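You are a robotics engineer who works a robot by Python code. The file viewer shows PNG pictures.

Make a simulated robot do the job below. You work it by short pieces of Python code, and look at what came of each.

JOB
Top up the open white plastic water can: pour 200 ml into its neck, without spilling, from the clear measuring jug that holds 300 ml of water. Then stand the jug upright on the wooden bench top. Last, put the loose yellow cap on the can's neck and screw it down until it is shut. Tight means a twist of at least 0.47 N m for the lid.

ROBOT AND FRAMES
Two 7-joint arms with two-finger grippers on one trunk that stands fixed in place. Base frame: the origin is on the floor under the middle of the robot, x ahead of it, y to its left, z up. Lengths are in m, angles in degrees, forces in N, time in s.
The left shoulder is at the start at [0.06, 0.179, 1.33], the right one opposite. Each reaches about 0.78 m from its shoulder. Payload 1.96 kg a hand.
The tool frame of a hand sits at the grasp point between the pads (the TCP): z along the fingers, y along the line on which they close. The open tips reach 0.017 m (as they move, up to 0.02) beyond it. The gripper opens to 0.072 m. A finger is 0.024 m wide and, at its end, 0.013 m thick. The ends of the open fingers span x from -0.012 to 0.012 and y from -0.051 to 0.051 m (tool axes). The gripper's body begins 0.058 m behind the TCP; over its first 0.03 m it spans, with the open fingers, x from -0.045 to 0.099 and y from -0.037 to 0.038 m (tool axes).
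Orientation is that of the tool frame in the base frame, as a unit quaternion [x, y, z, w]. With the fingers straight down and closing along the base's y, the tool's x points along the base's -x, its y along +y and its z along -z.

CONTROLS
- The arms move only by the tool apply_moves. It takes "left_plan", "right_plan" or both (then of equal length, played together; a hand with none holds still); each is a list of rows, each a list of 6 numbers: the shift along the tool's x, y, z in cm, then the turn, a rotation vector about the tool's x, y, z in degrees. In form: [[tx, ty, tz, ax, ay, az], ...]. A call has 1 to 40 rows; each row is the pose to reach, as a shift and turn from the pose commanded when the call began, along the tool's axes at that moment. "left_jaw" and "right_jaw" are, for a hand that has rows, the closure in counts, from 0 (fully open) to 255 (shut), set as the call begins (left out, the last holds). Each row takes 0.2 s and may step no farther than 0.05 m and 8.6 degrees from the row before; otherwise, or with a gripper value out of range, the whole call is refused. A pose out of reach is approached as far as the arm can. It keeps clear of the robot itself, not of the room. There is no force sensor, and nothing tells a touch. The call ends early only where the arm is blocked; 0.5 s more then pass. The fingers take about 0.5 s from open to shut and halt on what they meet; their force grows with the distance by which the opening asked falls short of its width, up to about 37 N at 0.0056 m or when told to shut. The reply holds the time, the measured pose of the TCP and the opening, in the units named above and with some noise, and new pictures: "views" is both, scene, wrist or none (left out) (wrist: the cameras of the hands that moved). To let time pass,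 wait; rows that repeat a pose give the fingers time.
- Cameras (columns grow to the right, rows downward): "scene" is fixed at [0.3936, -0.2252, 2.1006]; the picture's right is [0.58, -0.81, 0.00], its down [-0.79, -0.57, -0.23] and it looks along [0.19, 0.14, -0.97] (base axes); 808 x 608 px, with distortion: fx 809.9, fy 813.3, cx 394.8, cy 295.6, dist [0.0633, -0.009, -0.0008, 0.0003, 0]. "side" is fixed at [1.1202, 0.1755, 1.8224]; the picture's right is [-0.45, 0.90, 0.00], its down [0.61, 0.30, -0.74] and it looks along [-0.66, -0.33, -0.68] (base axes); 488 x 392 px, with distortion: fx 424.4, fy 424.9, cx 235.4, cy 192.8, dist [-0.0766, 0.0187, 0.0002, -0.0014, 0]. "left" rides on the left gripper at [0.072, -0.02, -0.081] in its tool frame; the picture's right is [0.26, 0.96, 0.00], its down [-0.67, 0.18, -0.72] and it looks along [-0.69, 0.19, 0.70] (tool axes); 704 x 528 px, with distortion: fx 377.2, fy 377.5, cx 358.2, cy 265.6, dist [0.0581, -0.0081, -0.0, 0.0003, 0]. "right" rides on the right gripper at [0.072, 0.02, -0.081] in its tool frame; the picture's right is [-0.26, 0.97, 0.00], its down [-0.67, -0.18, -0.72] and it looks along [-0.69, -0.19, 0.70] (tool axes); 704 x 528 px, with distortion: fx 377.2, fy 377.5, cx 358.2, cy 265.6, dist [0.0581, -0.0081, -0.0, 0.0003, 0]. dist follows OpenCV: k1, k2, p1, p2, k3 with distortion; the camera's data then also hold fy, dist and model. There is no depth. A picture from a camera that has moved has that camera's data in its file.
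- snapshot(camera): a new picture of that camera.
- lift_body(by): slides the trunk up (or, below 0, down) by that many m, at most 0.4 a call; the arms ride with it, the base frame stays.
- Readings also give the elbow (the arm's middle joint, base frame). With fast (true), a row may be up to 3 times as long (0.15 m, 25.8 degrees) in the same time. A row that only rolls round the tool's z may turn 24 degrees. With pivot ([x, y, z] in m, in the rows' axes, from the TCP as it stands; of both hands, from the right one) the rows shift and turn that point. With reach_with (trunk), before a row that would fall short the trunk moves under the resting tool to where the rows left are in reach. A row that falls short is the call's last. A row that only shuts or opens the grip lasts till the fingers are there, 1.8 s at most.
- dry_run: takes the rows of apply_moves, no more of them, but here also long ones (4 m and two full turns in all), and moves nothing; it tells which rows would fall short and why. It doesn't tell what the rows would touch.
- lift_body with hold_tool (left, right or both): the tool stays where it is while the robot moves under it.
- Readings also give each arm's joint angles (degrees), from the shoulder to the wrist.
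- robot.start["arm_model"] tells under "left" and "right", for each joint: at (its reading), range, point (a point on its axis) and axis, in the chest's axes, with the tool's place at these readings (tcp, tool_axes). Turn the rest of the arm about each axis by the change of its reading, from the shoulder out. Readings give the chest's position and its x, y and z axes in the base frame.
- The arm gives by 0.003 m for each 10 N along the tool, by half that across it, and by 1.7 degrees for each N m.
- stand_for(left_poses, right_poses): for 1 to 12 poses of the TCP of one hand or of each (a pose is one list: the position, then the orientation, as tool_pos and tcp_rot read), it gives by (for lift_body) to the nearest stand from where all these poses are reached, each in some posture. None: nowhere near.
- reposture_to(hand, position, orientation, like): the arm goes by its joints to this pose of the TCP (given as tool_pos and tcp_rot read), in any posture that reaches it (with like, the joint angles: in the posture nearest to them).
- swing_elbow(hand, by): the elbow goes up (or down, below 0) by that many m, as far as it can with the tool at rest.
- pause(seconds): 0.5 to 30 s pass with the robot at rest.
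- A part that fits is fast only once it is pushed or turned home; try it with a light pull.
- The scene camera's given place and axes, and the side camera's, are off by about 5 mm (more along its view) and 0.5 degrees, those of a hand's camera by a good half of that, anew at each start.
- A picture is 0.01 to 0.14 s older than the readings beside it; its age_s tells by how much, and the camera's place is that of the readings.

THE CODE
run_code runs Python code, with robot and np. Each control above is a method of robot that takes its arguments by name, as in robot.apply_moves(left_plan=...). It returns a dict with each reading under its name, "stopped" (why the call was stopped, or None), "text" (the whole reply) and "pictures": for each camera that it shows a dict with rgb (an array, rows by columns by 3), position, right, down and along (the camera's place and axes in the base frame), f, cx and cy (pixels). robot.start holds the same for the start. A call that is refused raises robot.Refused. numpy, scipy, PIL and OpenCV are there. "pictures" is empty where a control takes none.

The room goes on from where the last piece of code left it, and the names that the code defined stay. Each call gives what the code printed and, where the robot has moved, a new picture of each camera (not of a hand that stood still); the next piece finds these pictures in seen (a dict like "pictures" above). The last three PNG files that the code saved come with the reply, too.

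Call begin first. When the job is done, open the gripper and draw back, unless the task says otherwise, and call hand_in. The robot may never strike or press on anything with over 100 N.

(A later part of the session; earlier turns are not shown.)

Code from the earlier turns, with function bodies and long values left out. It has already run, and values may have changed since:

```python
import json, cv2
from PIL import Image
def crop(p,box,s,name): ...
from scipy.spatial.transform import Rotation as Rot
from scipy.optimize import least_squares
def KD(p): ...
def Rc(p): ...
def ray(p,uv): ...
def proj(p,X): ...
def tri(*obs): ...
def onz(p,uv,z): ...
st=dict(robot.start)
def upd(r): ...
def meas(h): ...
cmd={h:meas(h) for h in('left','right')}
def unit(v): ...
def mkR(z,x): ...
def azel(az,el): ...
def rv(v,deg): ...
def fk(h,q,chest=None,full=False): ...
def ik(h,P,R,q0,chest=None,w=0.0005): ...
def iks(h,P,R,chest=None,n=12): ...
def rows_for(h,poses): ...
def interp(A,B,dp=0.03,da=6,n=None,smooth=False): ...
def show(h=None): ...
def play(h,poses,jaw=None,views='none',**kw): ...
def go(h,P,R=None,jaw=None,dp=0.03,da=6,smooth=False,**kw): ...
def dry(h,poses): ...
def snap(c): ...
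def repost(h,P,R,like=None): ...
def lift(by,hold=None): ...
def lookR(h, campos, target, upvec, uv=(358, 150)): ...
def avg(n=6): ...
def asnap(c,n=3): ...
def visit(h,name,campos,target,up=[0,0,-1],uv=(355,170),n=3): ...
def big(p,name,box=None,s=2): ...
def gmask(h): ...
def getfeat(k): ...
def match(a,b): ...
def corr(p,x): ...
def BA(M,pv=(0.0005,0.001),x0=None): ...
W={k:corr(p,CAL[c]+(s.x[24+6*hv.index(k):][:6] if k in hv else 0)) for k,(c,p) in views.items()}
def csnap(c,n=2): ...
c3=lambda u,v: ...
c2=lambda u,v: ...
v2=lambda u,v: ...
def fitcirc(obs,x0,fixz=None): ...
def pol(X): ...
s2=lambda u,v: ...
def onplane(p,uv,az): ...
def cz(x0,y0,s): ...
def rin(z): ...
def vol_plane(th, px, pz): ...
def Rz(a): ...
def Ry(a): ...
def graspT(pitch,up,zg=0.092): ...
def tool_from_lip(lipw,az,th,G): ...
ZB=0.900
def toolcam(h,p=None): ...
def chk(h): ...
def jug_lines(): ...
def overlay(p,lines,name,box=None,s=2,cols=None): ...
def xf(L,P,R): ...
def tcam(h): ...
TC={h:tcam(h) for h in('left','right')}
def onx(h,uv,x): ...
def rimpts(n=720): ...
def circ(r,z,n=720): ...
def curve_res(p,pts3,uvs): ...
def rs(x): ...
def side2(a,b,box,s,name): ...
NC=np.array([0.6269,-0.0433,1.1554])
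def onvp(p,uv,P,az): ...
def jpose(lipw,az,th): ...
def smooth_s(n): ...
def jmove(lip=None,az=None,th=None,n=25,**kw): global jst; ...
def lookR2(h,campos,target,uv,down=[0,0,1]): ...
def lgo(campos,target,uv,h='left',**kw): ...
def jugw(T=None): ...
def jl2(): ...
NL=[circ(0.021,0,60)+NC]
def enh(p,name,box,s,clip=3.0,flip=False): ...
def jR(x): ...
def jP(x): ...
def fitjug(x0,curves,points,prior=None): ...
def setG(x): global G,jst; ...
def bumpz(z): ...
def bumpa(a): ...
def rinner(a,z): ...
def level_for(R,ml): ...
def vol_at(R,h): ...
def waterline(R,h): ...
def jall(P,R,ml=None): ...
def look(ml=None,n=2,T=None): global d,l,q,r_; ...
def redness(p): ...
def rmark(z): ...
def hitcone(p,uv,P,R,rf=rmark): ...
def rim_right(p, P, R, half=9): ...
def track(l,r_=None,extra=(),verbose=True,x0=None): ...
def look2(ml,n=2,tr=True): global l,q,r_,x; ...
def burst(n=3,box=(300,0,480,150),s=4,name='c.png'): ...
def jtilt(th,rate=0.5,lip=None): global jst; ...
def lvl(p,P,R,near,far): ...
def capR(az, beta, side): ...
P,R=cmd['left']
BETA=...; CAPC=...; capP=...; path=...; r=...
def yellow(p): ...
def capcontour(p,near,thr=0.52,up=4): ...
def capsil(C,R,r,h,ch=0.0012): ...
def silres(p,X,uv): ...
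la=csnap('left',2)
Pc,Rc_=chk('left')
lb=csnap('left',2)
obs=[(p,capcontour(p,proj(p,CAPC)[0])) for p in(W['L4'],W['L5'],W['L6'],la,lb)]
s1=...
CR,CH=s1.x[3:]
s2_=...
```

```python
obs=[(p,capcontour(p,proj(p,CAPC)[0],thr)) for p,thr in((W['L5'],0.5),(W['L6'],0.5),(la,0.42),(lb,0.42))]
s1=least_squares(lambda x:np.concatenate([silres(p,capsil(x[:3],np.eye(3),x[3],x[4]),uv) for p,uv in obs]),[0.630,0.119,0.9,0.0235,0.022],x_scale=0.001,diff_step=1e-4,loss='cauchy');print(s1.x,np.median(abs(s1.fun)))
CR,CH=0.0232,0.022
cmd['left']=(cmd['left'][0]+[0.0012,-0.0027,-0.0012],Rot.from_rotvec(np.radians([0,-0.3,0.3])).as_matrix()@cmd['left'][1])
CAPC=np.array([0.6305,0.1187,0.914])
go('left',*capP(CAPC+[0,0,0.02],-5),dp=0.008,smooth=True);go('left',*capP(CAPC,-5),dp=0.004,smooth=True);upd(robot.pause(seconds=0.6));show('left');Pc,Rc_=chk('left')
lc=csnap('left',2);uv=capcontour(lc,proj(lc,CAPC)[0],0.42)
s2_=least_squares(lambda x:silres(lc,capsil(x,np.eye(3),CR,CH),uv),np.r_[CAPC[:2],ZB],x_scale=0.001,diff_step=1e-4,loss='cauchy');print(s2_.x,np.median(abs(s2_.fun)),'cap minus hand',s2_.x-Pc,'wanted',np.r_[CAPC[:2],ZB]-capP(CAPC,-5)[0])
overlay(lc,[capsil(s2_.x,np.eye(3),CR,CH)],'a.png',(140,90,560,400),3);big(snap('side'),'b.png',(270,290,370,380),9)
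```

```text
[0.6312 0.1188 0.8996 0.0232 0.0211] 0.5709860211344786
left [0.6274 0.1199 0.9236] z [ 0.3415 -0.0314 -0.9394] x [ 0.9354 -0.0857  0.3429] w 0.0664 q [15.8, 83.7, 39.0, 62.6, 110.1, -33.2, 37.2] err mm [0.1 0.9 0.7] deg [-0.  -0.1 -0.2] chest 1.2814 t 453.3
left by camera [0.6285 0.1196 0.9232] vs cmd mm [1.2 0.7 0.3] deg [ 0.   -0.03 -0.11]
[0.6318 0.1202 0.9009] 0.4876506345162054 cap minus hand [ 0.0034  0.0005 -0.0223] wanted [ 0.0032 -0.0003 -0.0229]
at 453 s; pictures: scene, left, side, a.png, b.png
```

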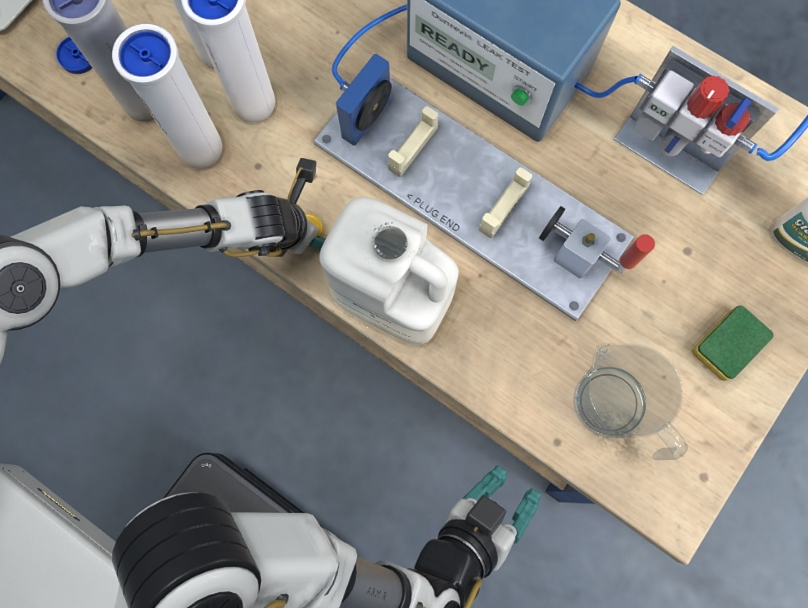

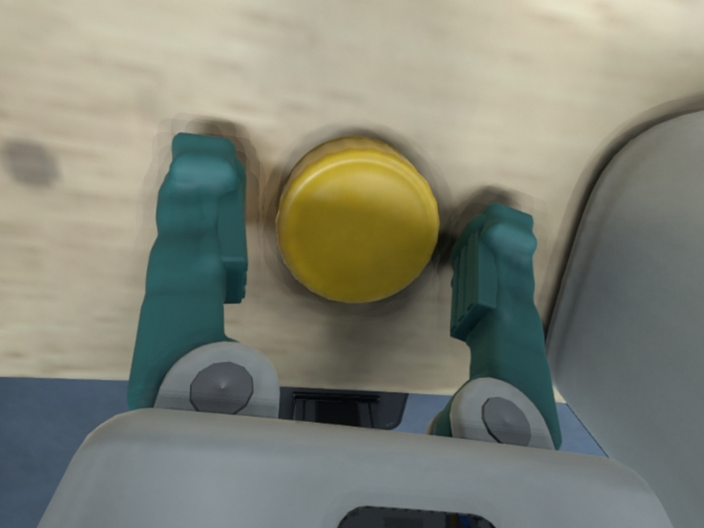

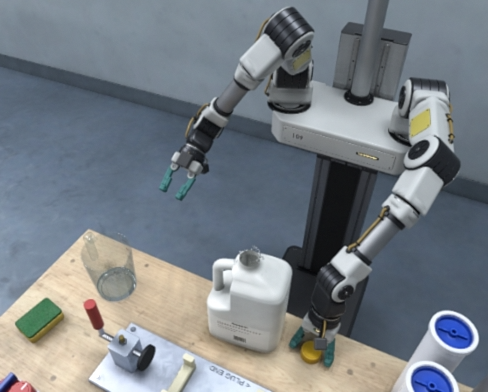

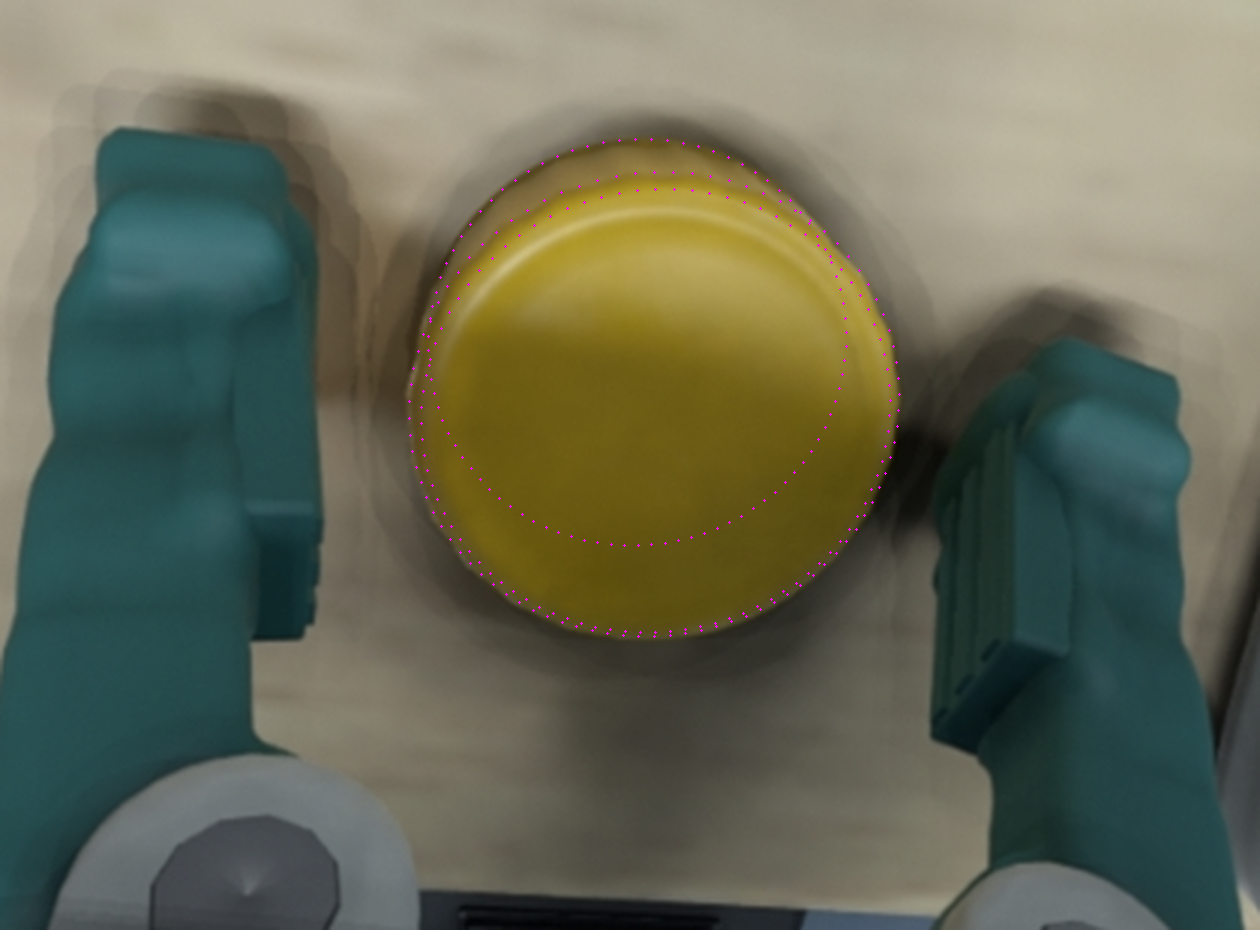

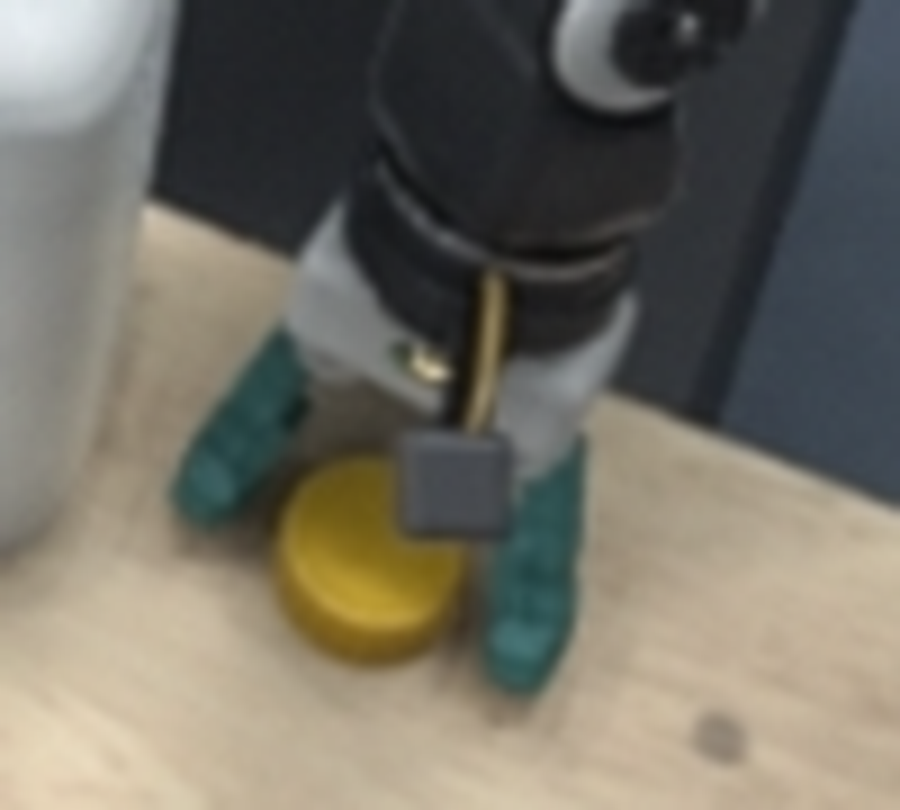

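```python
for j in(60,85,95,105,125):
    play('left',[cmd['left']]*3,jaw=j);print(j,st['left_width'])
def capinhand(p,x0=None,thr=0.42):
    # cap base centre and axis in the tool frame, from the outline in the left camera
    t=dict(TC['left']);t['rgb']=p['rgb'];uv=capcontour(t,np.array([355,220]),thr)
    R0=capR(0,BETA,1).T
    def rs(x):
        R=Rot.from_rotvec(np.radians([x[3],x[4],0])).as_matrix()@R0
        return np.r_[silres(t,capsil(x[:3],R,CR,CH),uv)*0.5,x[3:]/5]
    s=least_squares(rs,[-0.0045,0,0.022,0.01,0.01],x_scale=[.001]*3+[1,1],diff_step=None,loss='cauchy',jac=lambda x:np.stack([(rs(x+d)-rs(x-d))/(2*d.max()) for d in np.diag([1e-4]*3+[.1,.1])],1))
    x=s.x;R=Rot.from_rotvec(np.radians([x[3],x[4],0])).as_matrix()@R0;print('cap in hand mm',x[:3]*1000,'lean',x[3:],'res',np.median(abs(s.fun)));return x[:3],R,t
capinhand(lc)
go('left',cmd['left'][0]+[0,0,0.03],dp=0.005,smooth=True);upd(robot.pause(seconds=0.6));show('left')
ld=csnap('left',2);Ct,Rct,t=capinhand(ld);overlay(t,[capsil(Ct,Rct,CR,CH)],'a.png',(180,90,540,370),3.5)
```

```text
60 0.0553
85 0.0485
95 0.0474
105 0.0474
125 0.0474
cap in hand mm [-4.4349 -0.5792 22.1271] lean [-1.3657  0.506 ] res 0.24188757578592568
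left [0.6276 0.1196 0.9523] z [ 0.3359 -0.0311 -0.9414] x [ 0.9374 -0.0859  0.3374] w 0.0474 q [17.5, 79.3, 40.7, 66.5, 111.1, -35.4, 37.2] err mm [ 0.3  0.6 -0.6] deg [ 0.   0.3 -0.2] chest 1.2814 t 461.2
cap in hand mm [-3.9019 -0.7846 22.0536] lean [1.799  2.5005] res 0.19472882589178683
at 461 s; pictures: scene, left, side, a.png
```

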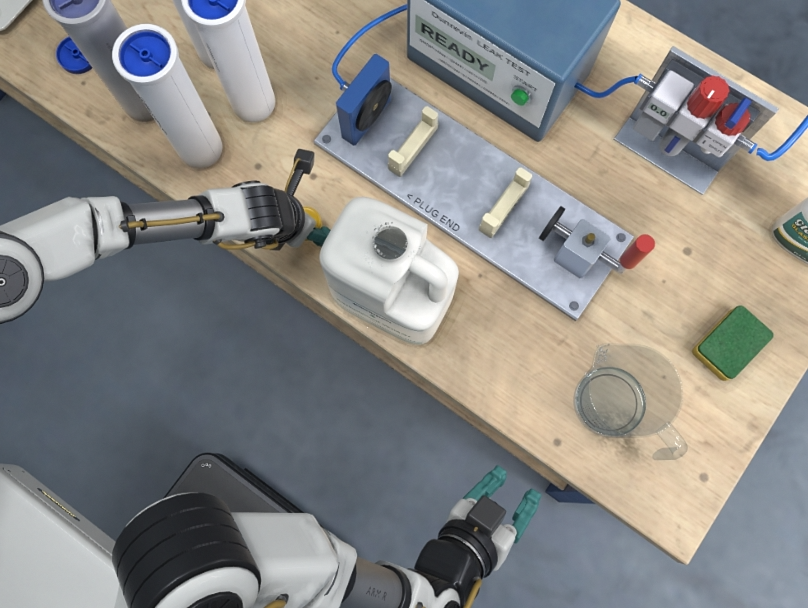

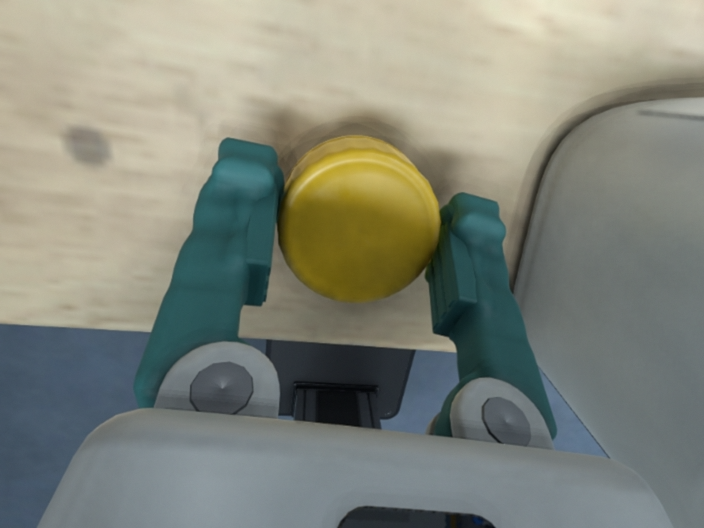

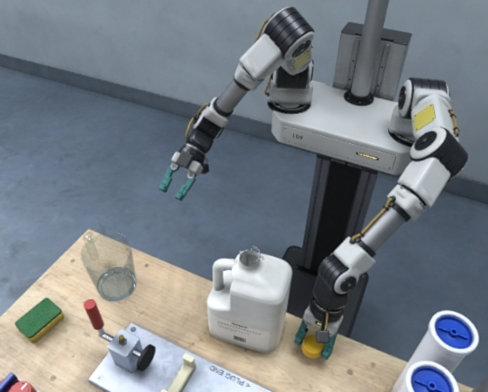

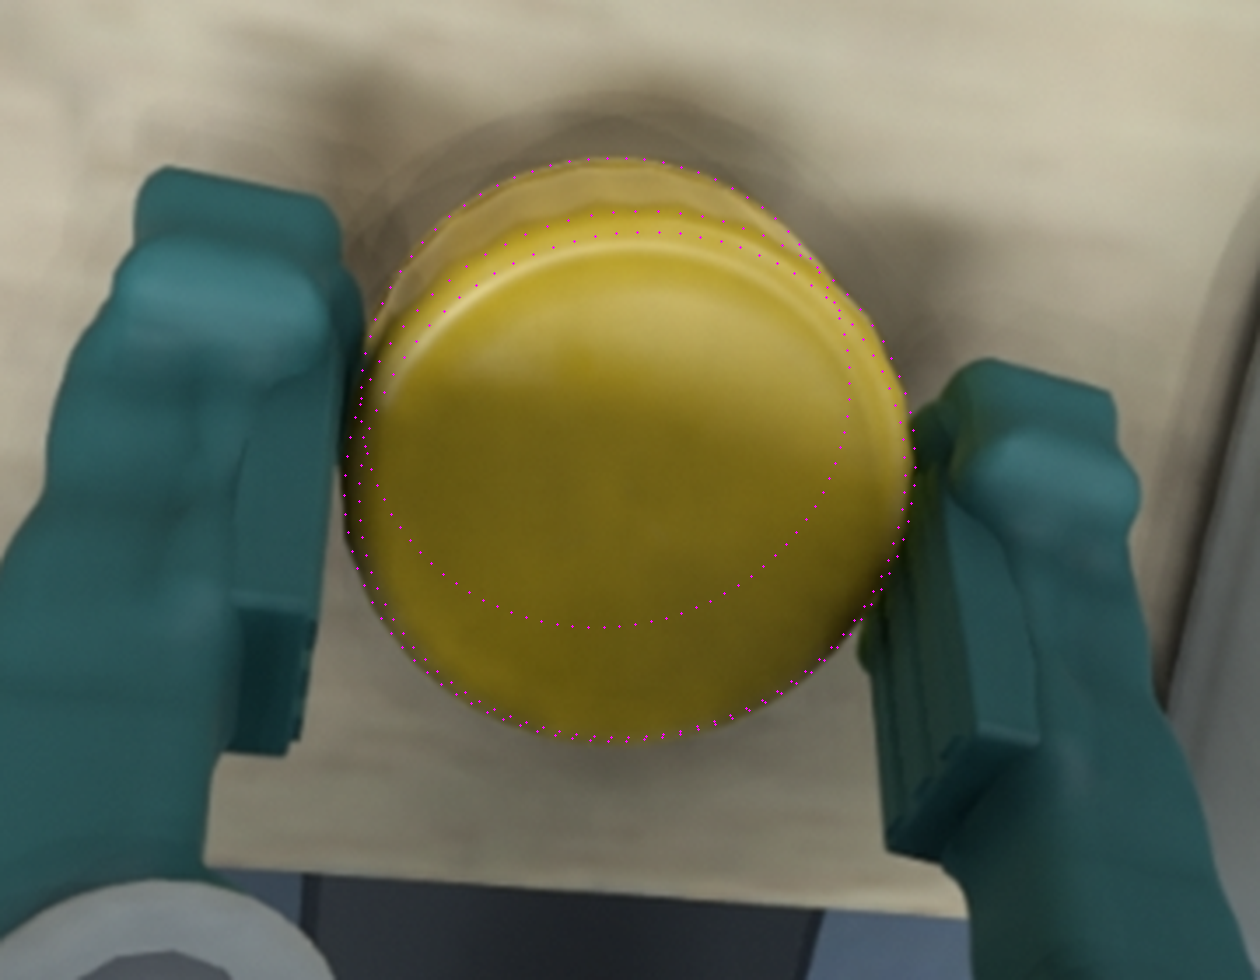

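```python
Ct=np.array([-0.0040,-0.0004,0.0221]);RCT=capR(0,BETA,1).T
def cpose(C,az): R=Rz(az)@RCT.T;return np.array(C,float)-R@Ct,R
go('left',*cpose([0.615,0.135,1.02],-5),dp=0.02);go('left',*cpose([0.605,0.135,1.21],-5),dp=0.025)
lift(0.05,'both')
AZ0=25
path=interp(cmd['left'],cpose([NC[0],NC[1],1.20],AZ0),0.02,4,smooth=True)
r=dry('left',path+[cpose([NC[0],NC[1],1.165],AZ0)]+[cpose([NC[0],NC[1],1.16],a) for a in range(AZ0-10,-76,-10)])
if 'every row' in r['text']:
    play('left',path);go('right',[0.47,-0.28,1.22],dp=0.03)
    lgo([0.47,-0.22,1.19],[NC[0],NC[1],1.18],(355,100),h='right',jaw=255);upd(robot.pause(seconds=1));show();chk('left')
    p=csnap('right',2);le=csnap('left',2)
    CL=[capsil(np.array([NC[0],NC[1],1.20]),np.eye(3),CR,CH)]+NL
    overlay(p,CL,'a.png',(255,20,455,200),6);overlay(le,CL,'b.png',(180,60,540,370),3)
```

```text
None
left [0.5998 0.138  1.2327] z [ 0.3397 -0.0293 -0.9401] x [ 0.9361 -0.0861  0.341 ] w 0.0474 q [33.1, 49.4, 57.4, 83.5, 127.0, -52.7, 29.3] err mm [-1.4  3.1  0.6] deg [ 0.1  0.1 -0.2] chest 1.3291 t 466.3
right [ 0.47   -0.3292  1.1004] z [ 0.8108 -0.1211 -0.5726] x [-0.5852 -0.1868 -0.7891] w 0.0271 q [-18.1, 53.7, -42.8, 130.7, -23.6, -58.6, 24.3] err mm [0.  0.8 0.4] deg [-0.  -0.  -0.3] chest 1.3291 t 466.3
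every row is in reach
[ 0.5408 -0.14    1.2233] [ 0.6003  0.6806 -0.4201] every row is in reach
left [ 0.6235 -0.0422  1.2247] z [ 0.3109  0.1462 -0.9391] x [0.8548 0.389  0.3435] w 0.0474 q [-8.9, 64.0, 44.4, 46.7, 121.2, -72.4, 69.1] err mm [-0.1  3.1  2.6] deg [ 0.2  0.  -0.4] chest 1.3325 t 474.9
right [ 0.5396 -0.1392  1.2235] z [ 0.6013  0.6806 -0.4187] x [-0.0687 -0.478  -0.8757] w 0.0 q [-21.4, 38.9, -40.1, 114.8, -69.1, -72.6, 27.2] err mm [-1.2  0.8  0.2] deg [ 0.2  0.1 -0.1] chest 1.3325 t 474.9
left by camera [ 0.6251 -0.0441  1.2233] vs cmd mm [1.5 1.2 1.2] deg [ 0.17 -0.01 -0.44]
at 475 s; pictures: scene, right, left, side, a.png, b.png
```

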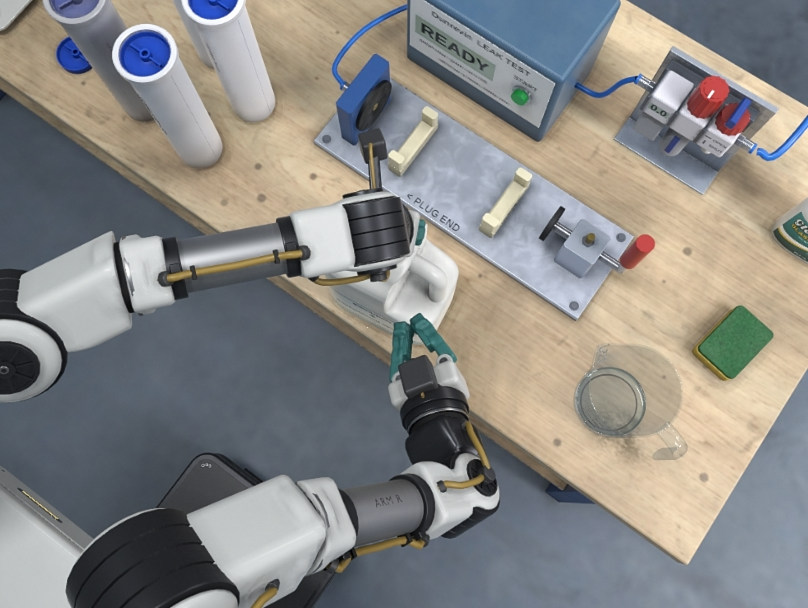

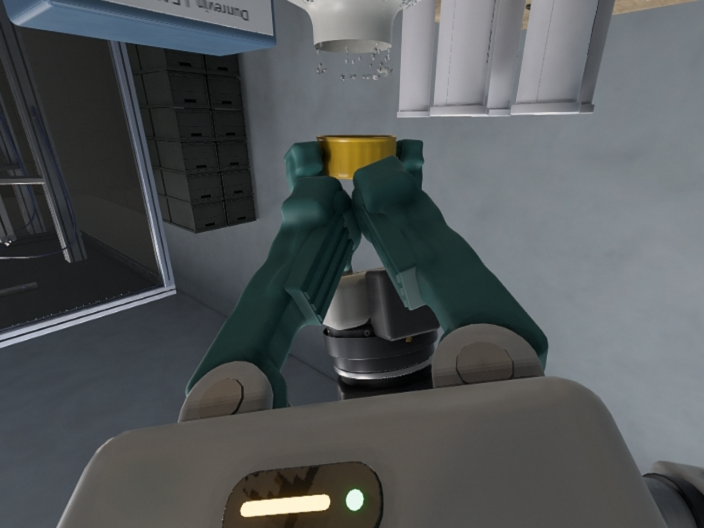

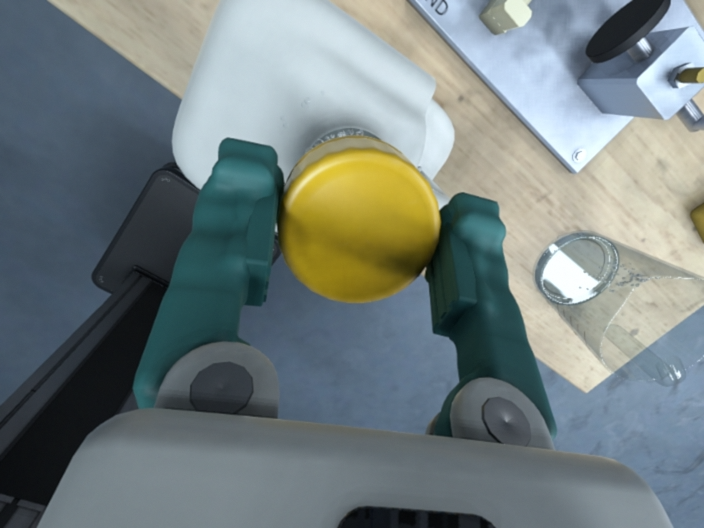

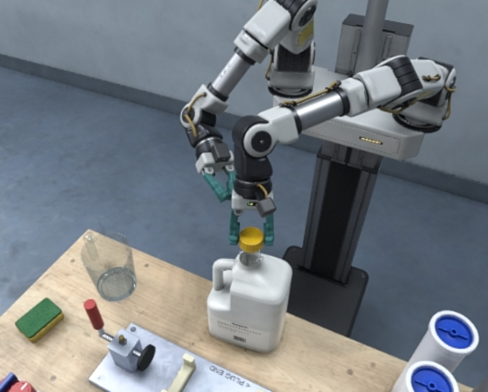

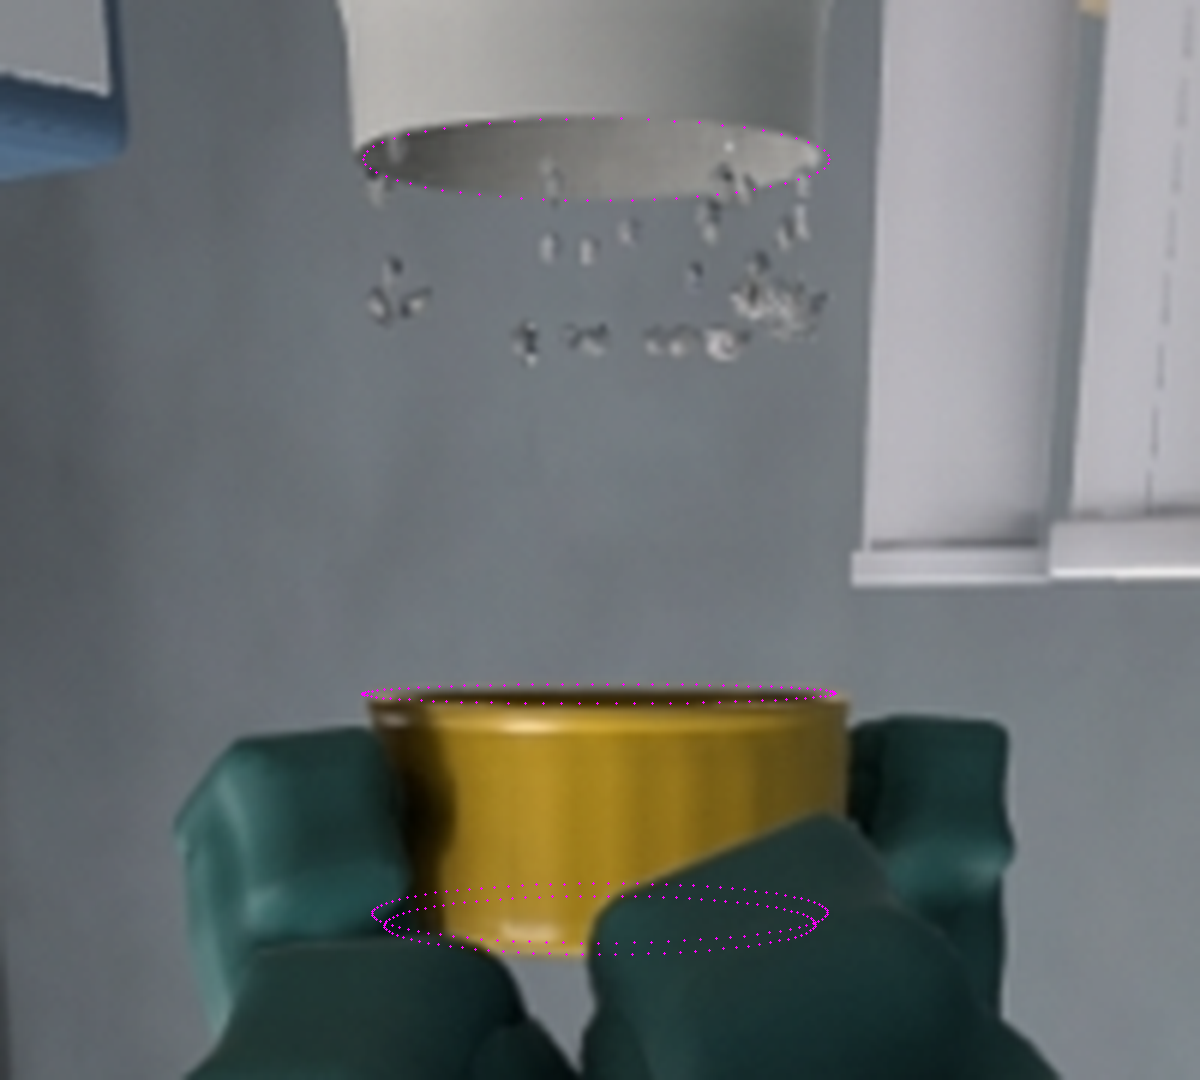

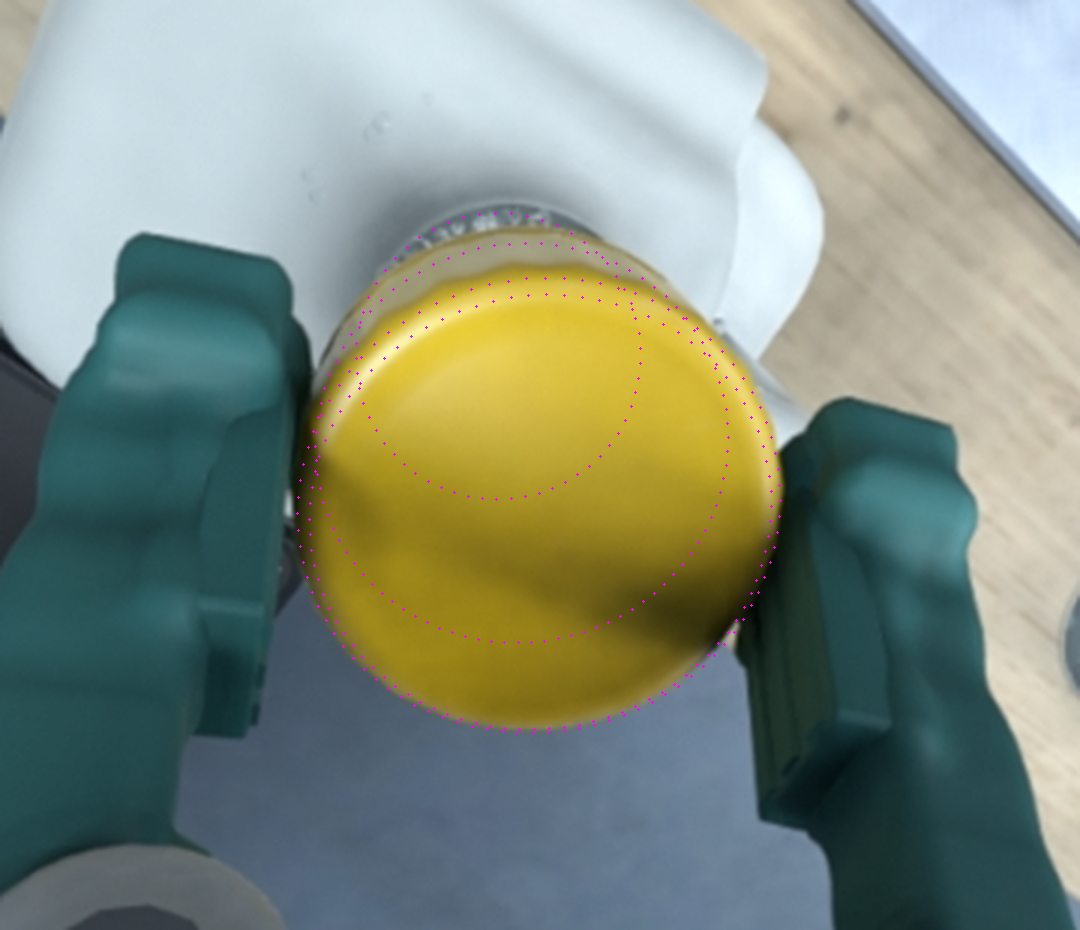

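```python
CPOS=np.array([NC[0],NC[1],1.174])-0.0015*azel(138,0)
go('left',*cpose(CPOS,AZ0),dp=0.004,smooth=True);upd(robot.pause(seconds=0.6));show('left')
p=csnap('right',2);CL=[capsil(np.array([NC[0],NC[1],1.174]),np.eye(3),CR,CH)]+NL
overlay(p,CL,'a.png',(275,10,435,150),8);p1=p
lgo([0.405,-0.075,1.185],[NC[0],NC[1],1.17],(355,95),h='right');upd(robot.pause(seconds=0.6))
p=csnap('right',2);overlay(p,CL,'b.png',(275,10,435,150),8);show()
```

```text
left [ 0.6237 -0.0433  1.1971] z [ 0.3109  0.1462 -0.9391] x [0.8548 0.389  0.3435] w 0.0474 q [-9.0, 66.1, 43.6, 47.7, 120.2, -69.8, 70.6] err mm [-1.  3.  1.] deg [ 0.2  0.  -0.4] chest 1.3325 t 477.7
[ 0.5112 -0.0597  1.2169] [ 0.8921  0.1305 -0.4325] every row is in reach
left [ 0.6241 -0.043   1.1972] z [ 0.3114  0.1442 -0.9393] x [0.8548 0.3894 0.3431] w 0.0474 q [-9.2, 66.4, 43.6, 47.1, 120.1, -69.9, 70.4] err mm [-0.6  3.3  1.1] deg [ 0.1 -0.  -0.5] chest 1.3318 t 480.3
right [ 0.5114 -0.0584  1.2159] z [ 0.8931  0.133  -0.4297] x [-0.3699 -0.3263 -0.8699] w 0.0 q [-57.8, 28.5, -40.5, 133.2, 5.1, -37.7, 2.0] err mm [ 0.2  1.3 -1. ] deg [ 0.  -0.2  0.1] chest 1.3318 t 480.3
at 480 s; pictures: scene, right, left, side, a.png, b.png
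```

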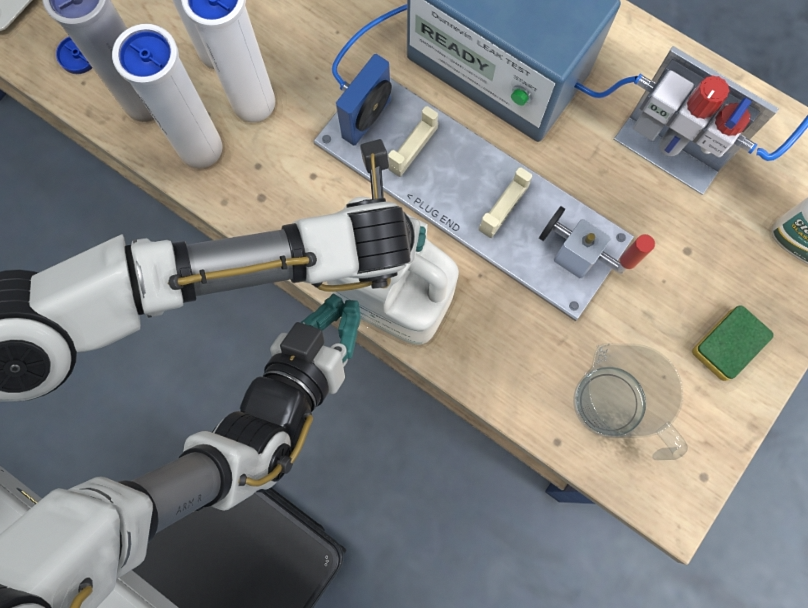

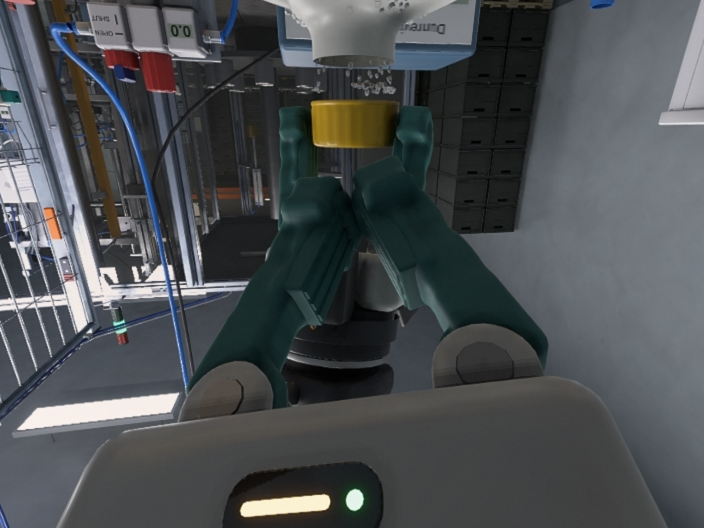

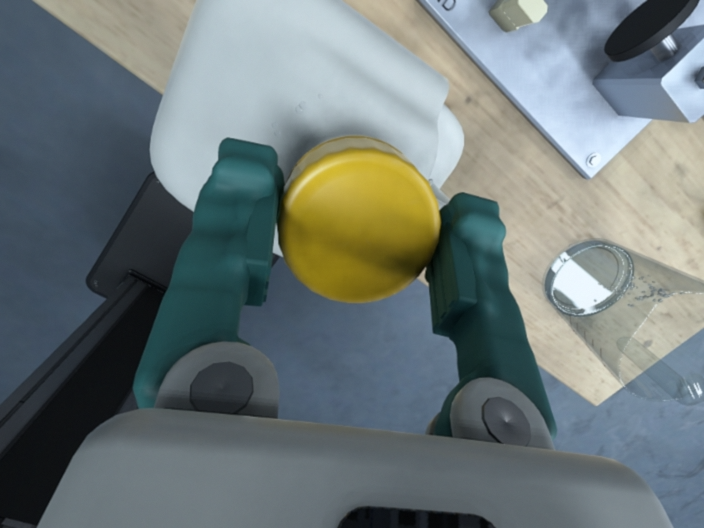

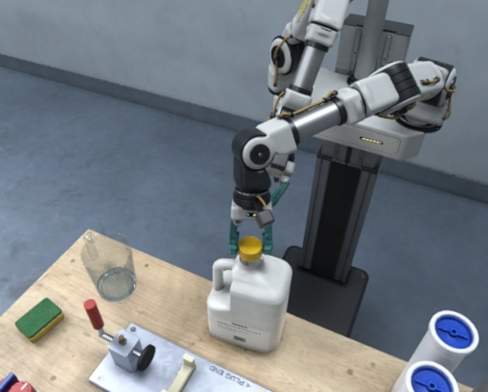

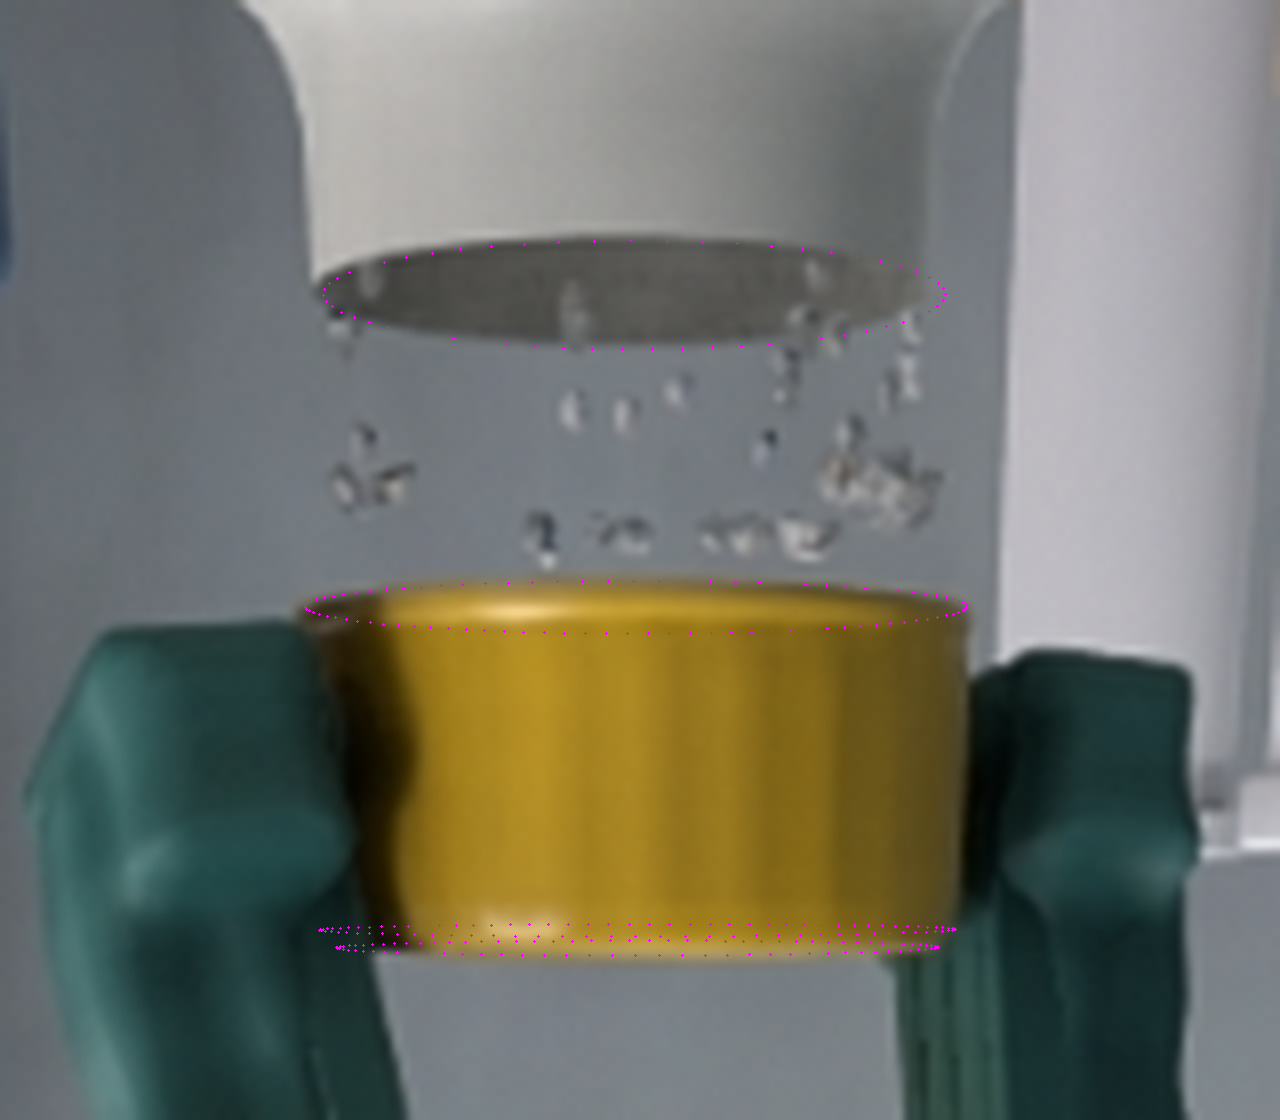

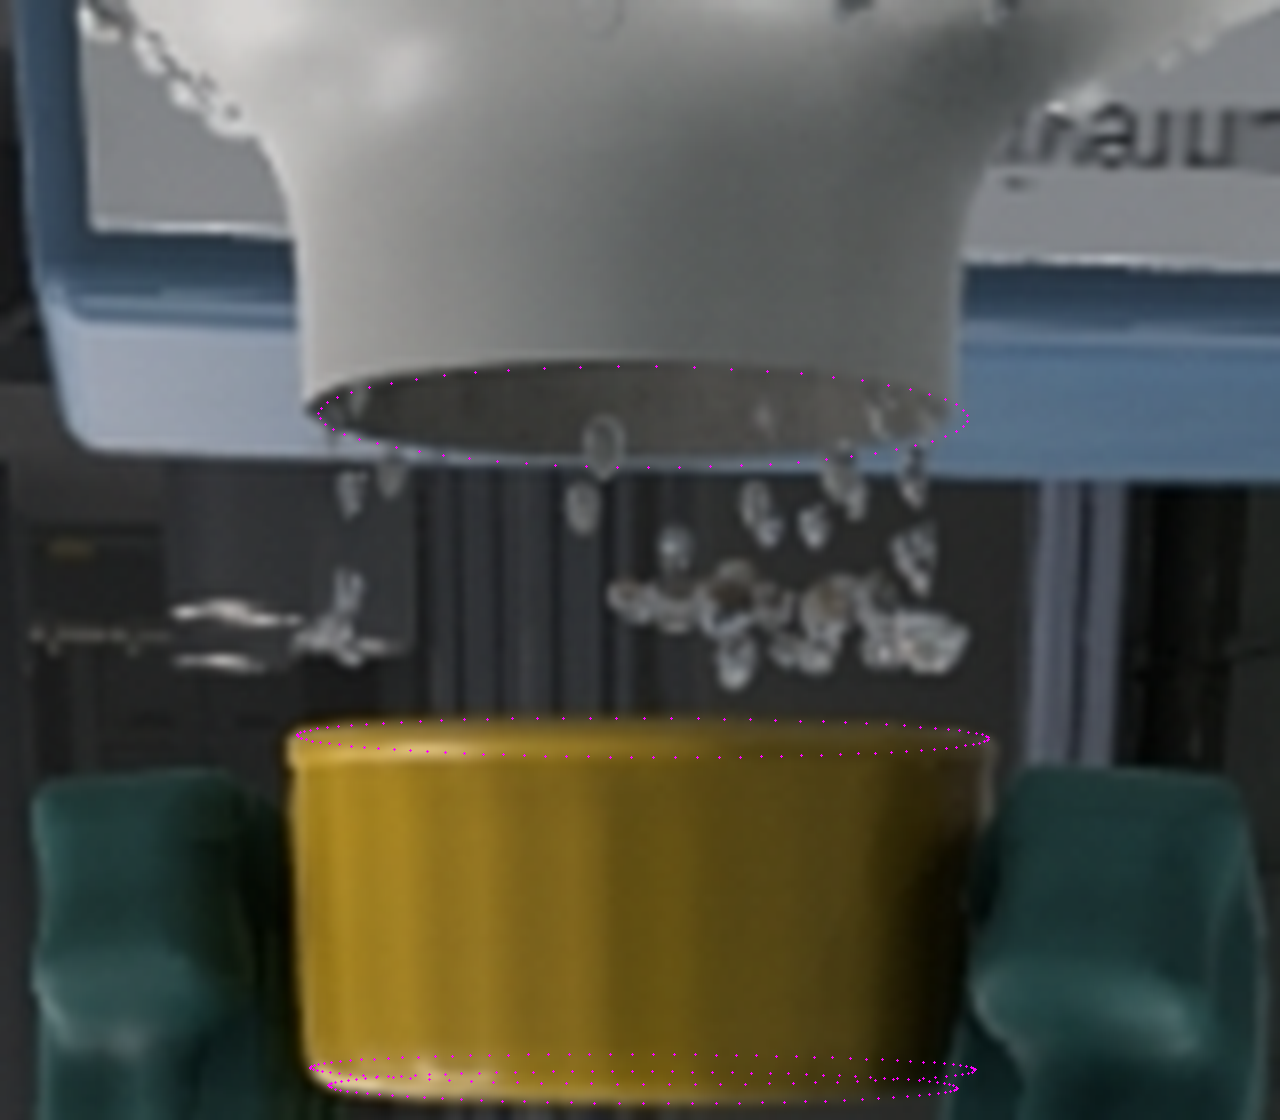

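```python
print(CPOS,AZ0,NC)
show('left');show('right')
p=csnap('right',3); big(p,'r.png',(255,0,455,170),5)
q=csnap('left',2); big(q,'l.png',(0,0,704,528),1.5)
```

```text
[ 0.628  -0.0443  1.174 ] 25 [ 0.6269 -0.0433  1.1554]
left [ 0.6241 -0.043   1.1972] z [ 0.3114  0.1442 -0.9393] x [0.8548 0.3894 0.3431] w 0.0474 q [-9.2, 66.4, 43.6, 47.1, 120.1, -69.9, 70.4] err mm [-0.6  3.3  1.1] deg [ 0.1 -0.  -0.5] chest 1.3318 t 480.3
right [ 0.5114 -0.0584  1.2159] z [ 0.8931  0.133  -0.4297] x [-0.3699 -0.3263 -0.8699] w 0.0 q [-57.8, 28.5, -40.5, 133.2, 5.1, -37.7, 2.0] err mm [ 0.2  1.3 -1. ] deg [ 0.  -0.2  0.1] chest 1.3318 t 480.3
at 480 s; pictures: r.png, l.png
```

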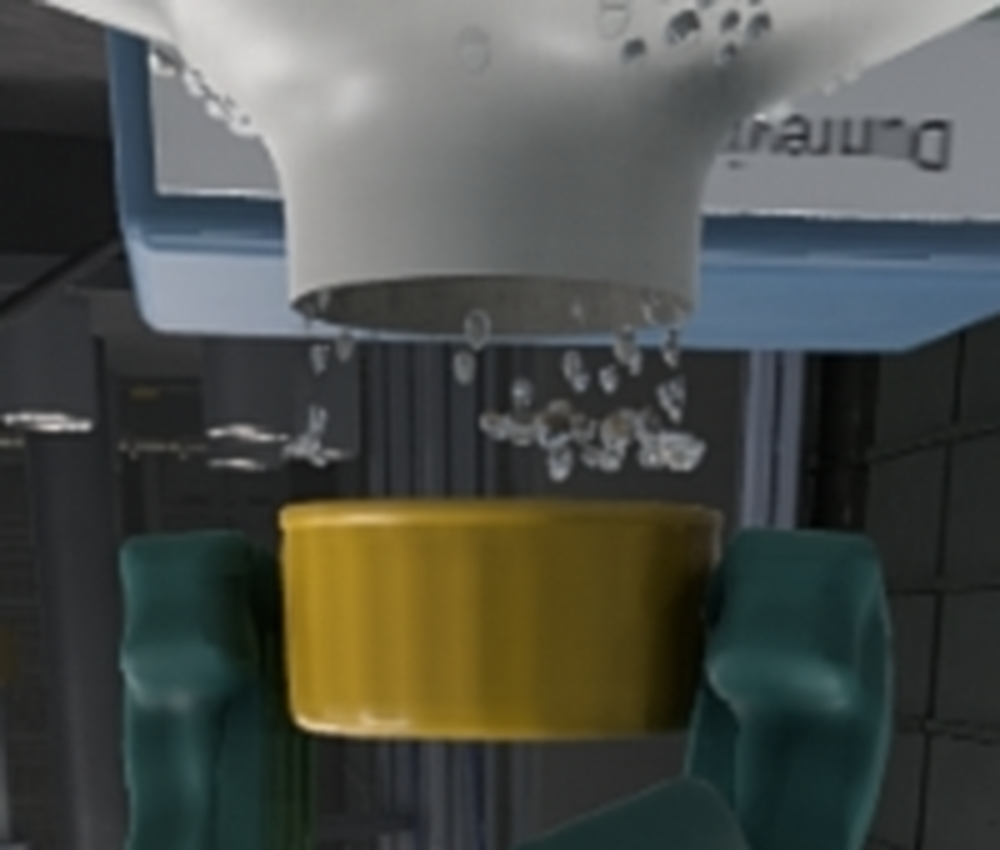

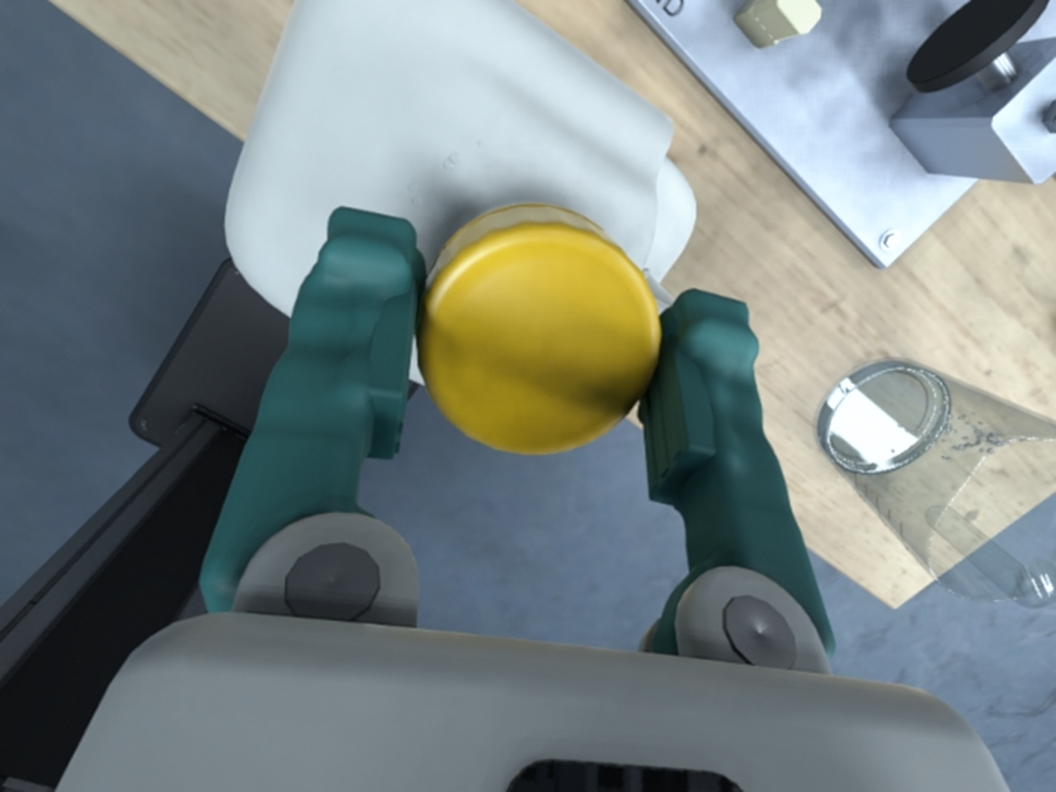

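```python
CPOS=CPOS-0.0008*azel(115,0)
go('left',*cpose(CPOS,AZ0)); 
R0pic=csnap('right',3)
def lower(z,az=None,dp=0.001):
    global CPOS,AZ0
    CPOS=np.array([CPOS[0],CPOS[1],z]); AZ0=AZ0 if az is None else az
    go('left',*cpose(CPOS,AZ0),dp=dp)
def flipbig(ps,name,box,s):
    ims=[Image.fromarray(p['rgb']).crop(box).rotate(180) for p in ps]
    ims=[i.resize((int(i.width*s),int(i.height*s)),Image.LANCZOS) for i in ims]
    o=Image.new('RGB',(sum(i.width for i in ims),ims[0].height))
    x=0
    for i in ims:o.paste(i,(x,0));x+=i.width
    o.save(name)
lower(1.171); a=csnap('right',3)
lower(1.168); b=csnap('right',3)
flipbig([R0pic,a,b],'r.png',(285,0,425,150),4)
show('left')
```

```text
left [ 0.6261 -0.046   1.1922] z [ 0.3109  0.1462 -0.9391] x [0.8548 0.389  0.3435] w 0.0474 q [-9.6, 67.3, 43.4, 46.5, 119.9, -69.6, 70.6] err mm [1.  1.  2.1] deg [ 0.2  0.  -0.4] chest 1.3318 t 483.2
at 484 s; pictures: scene, left, side, r.png
```

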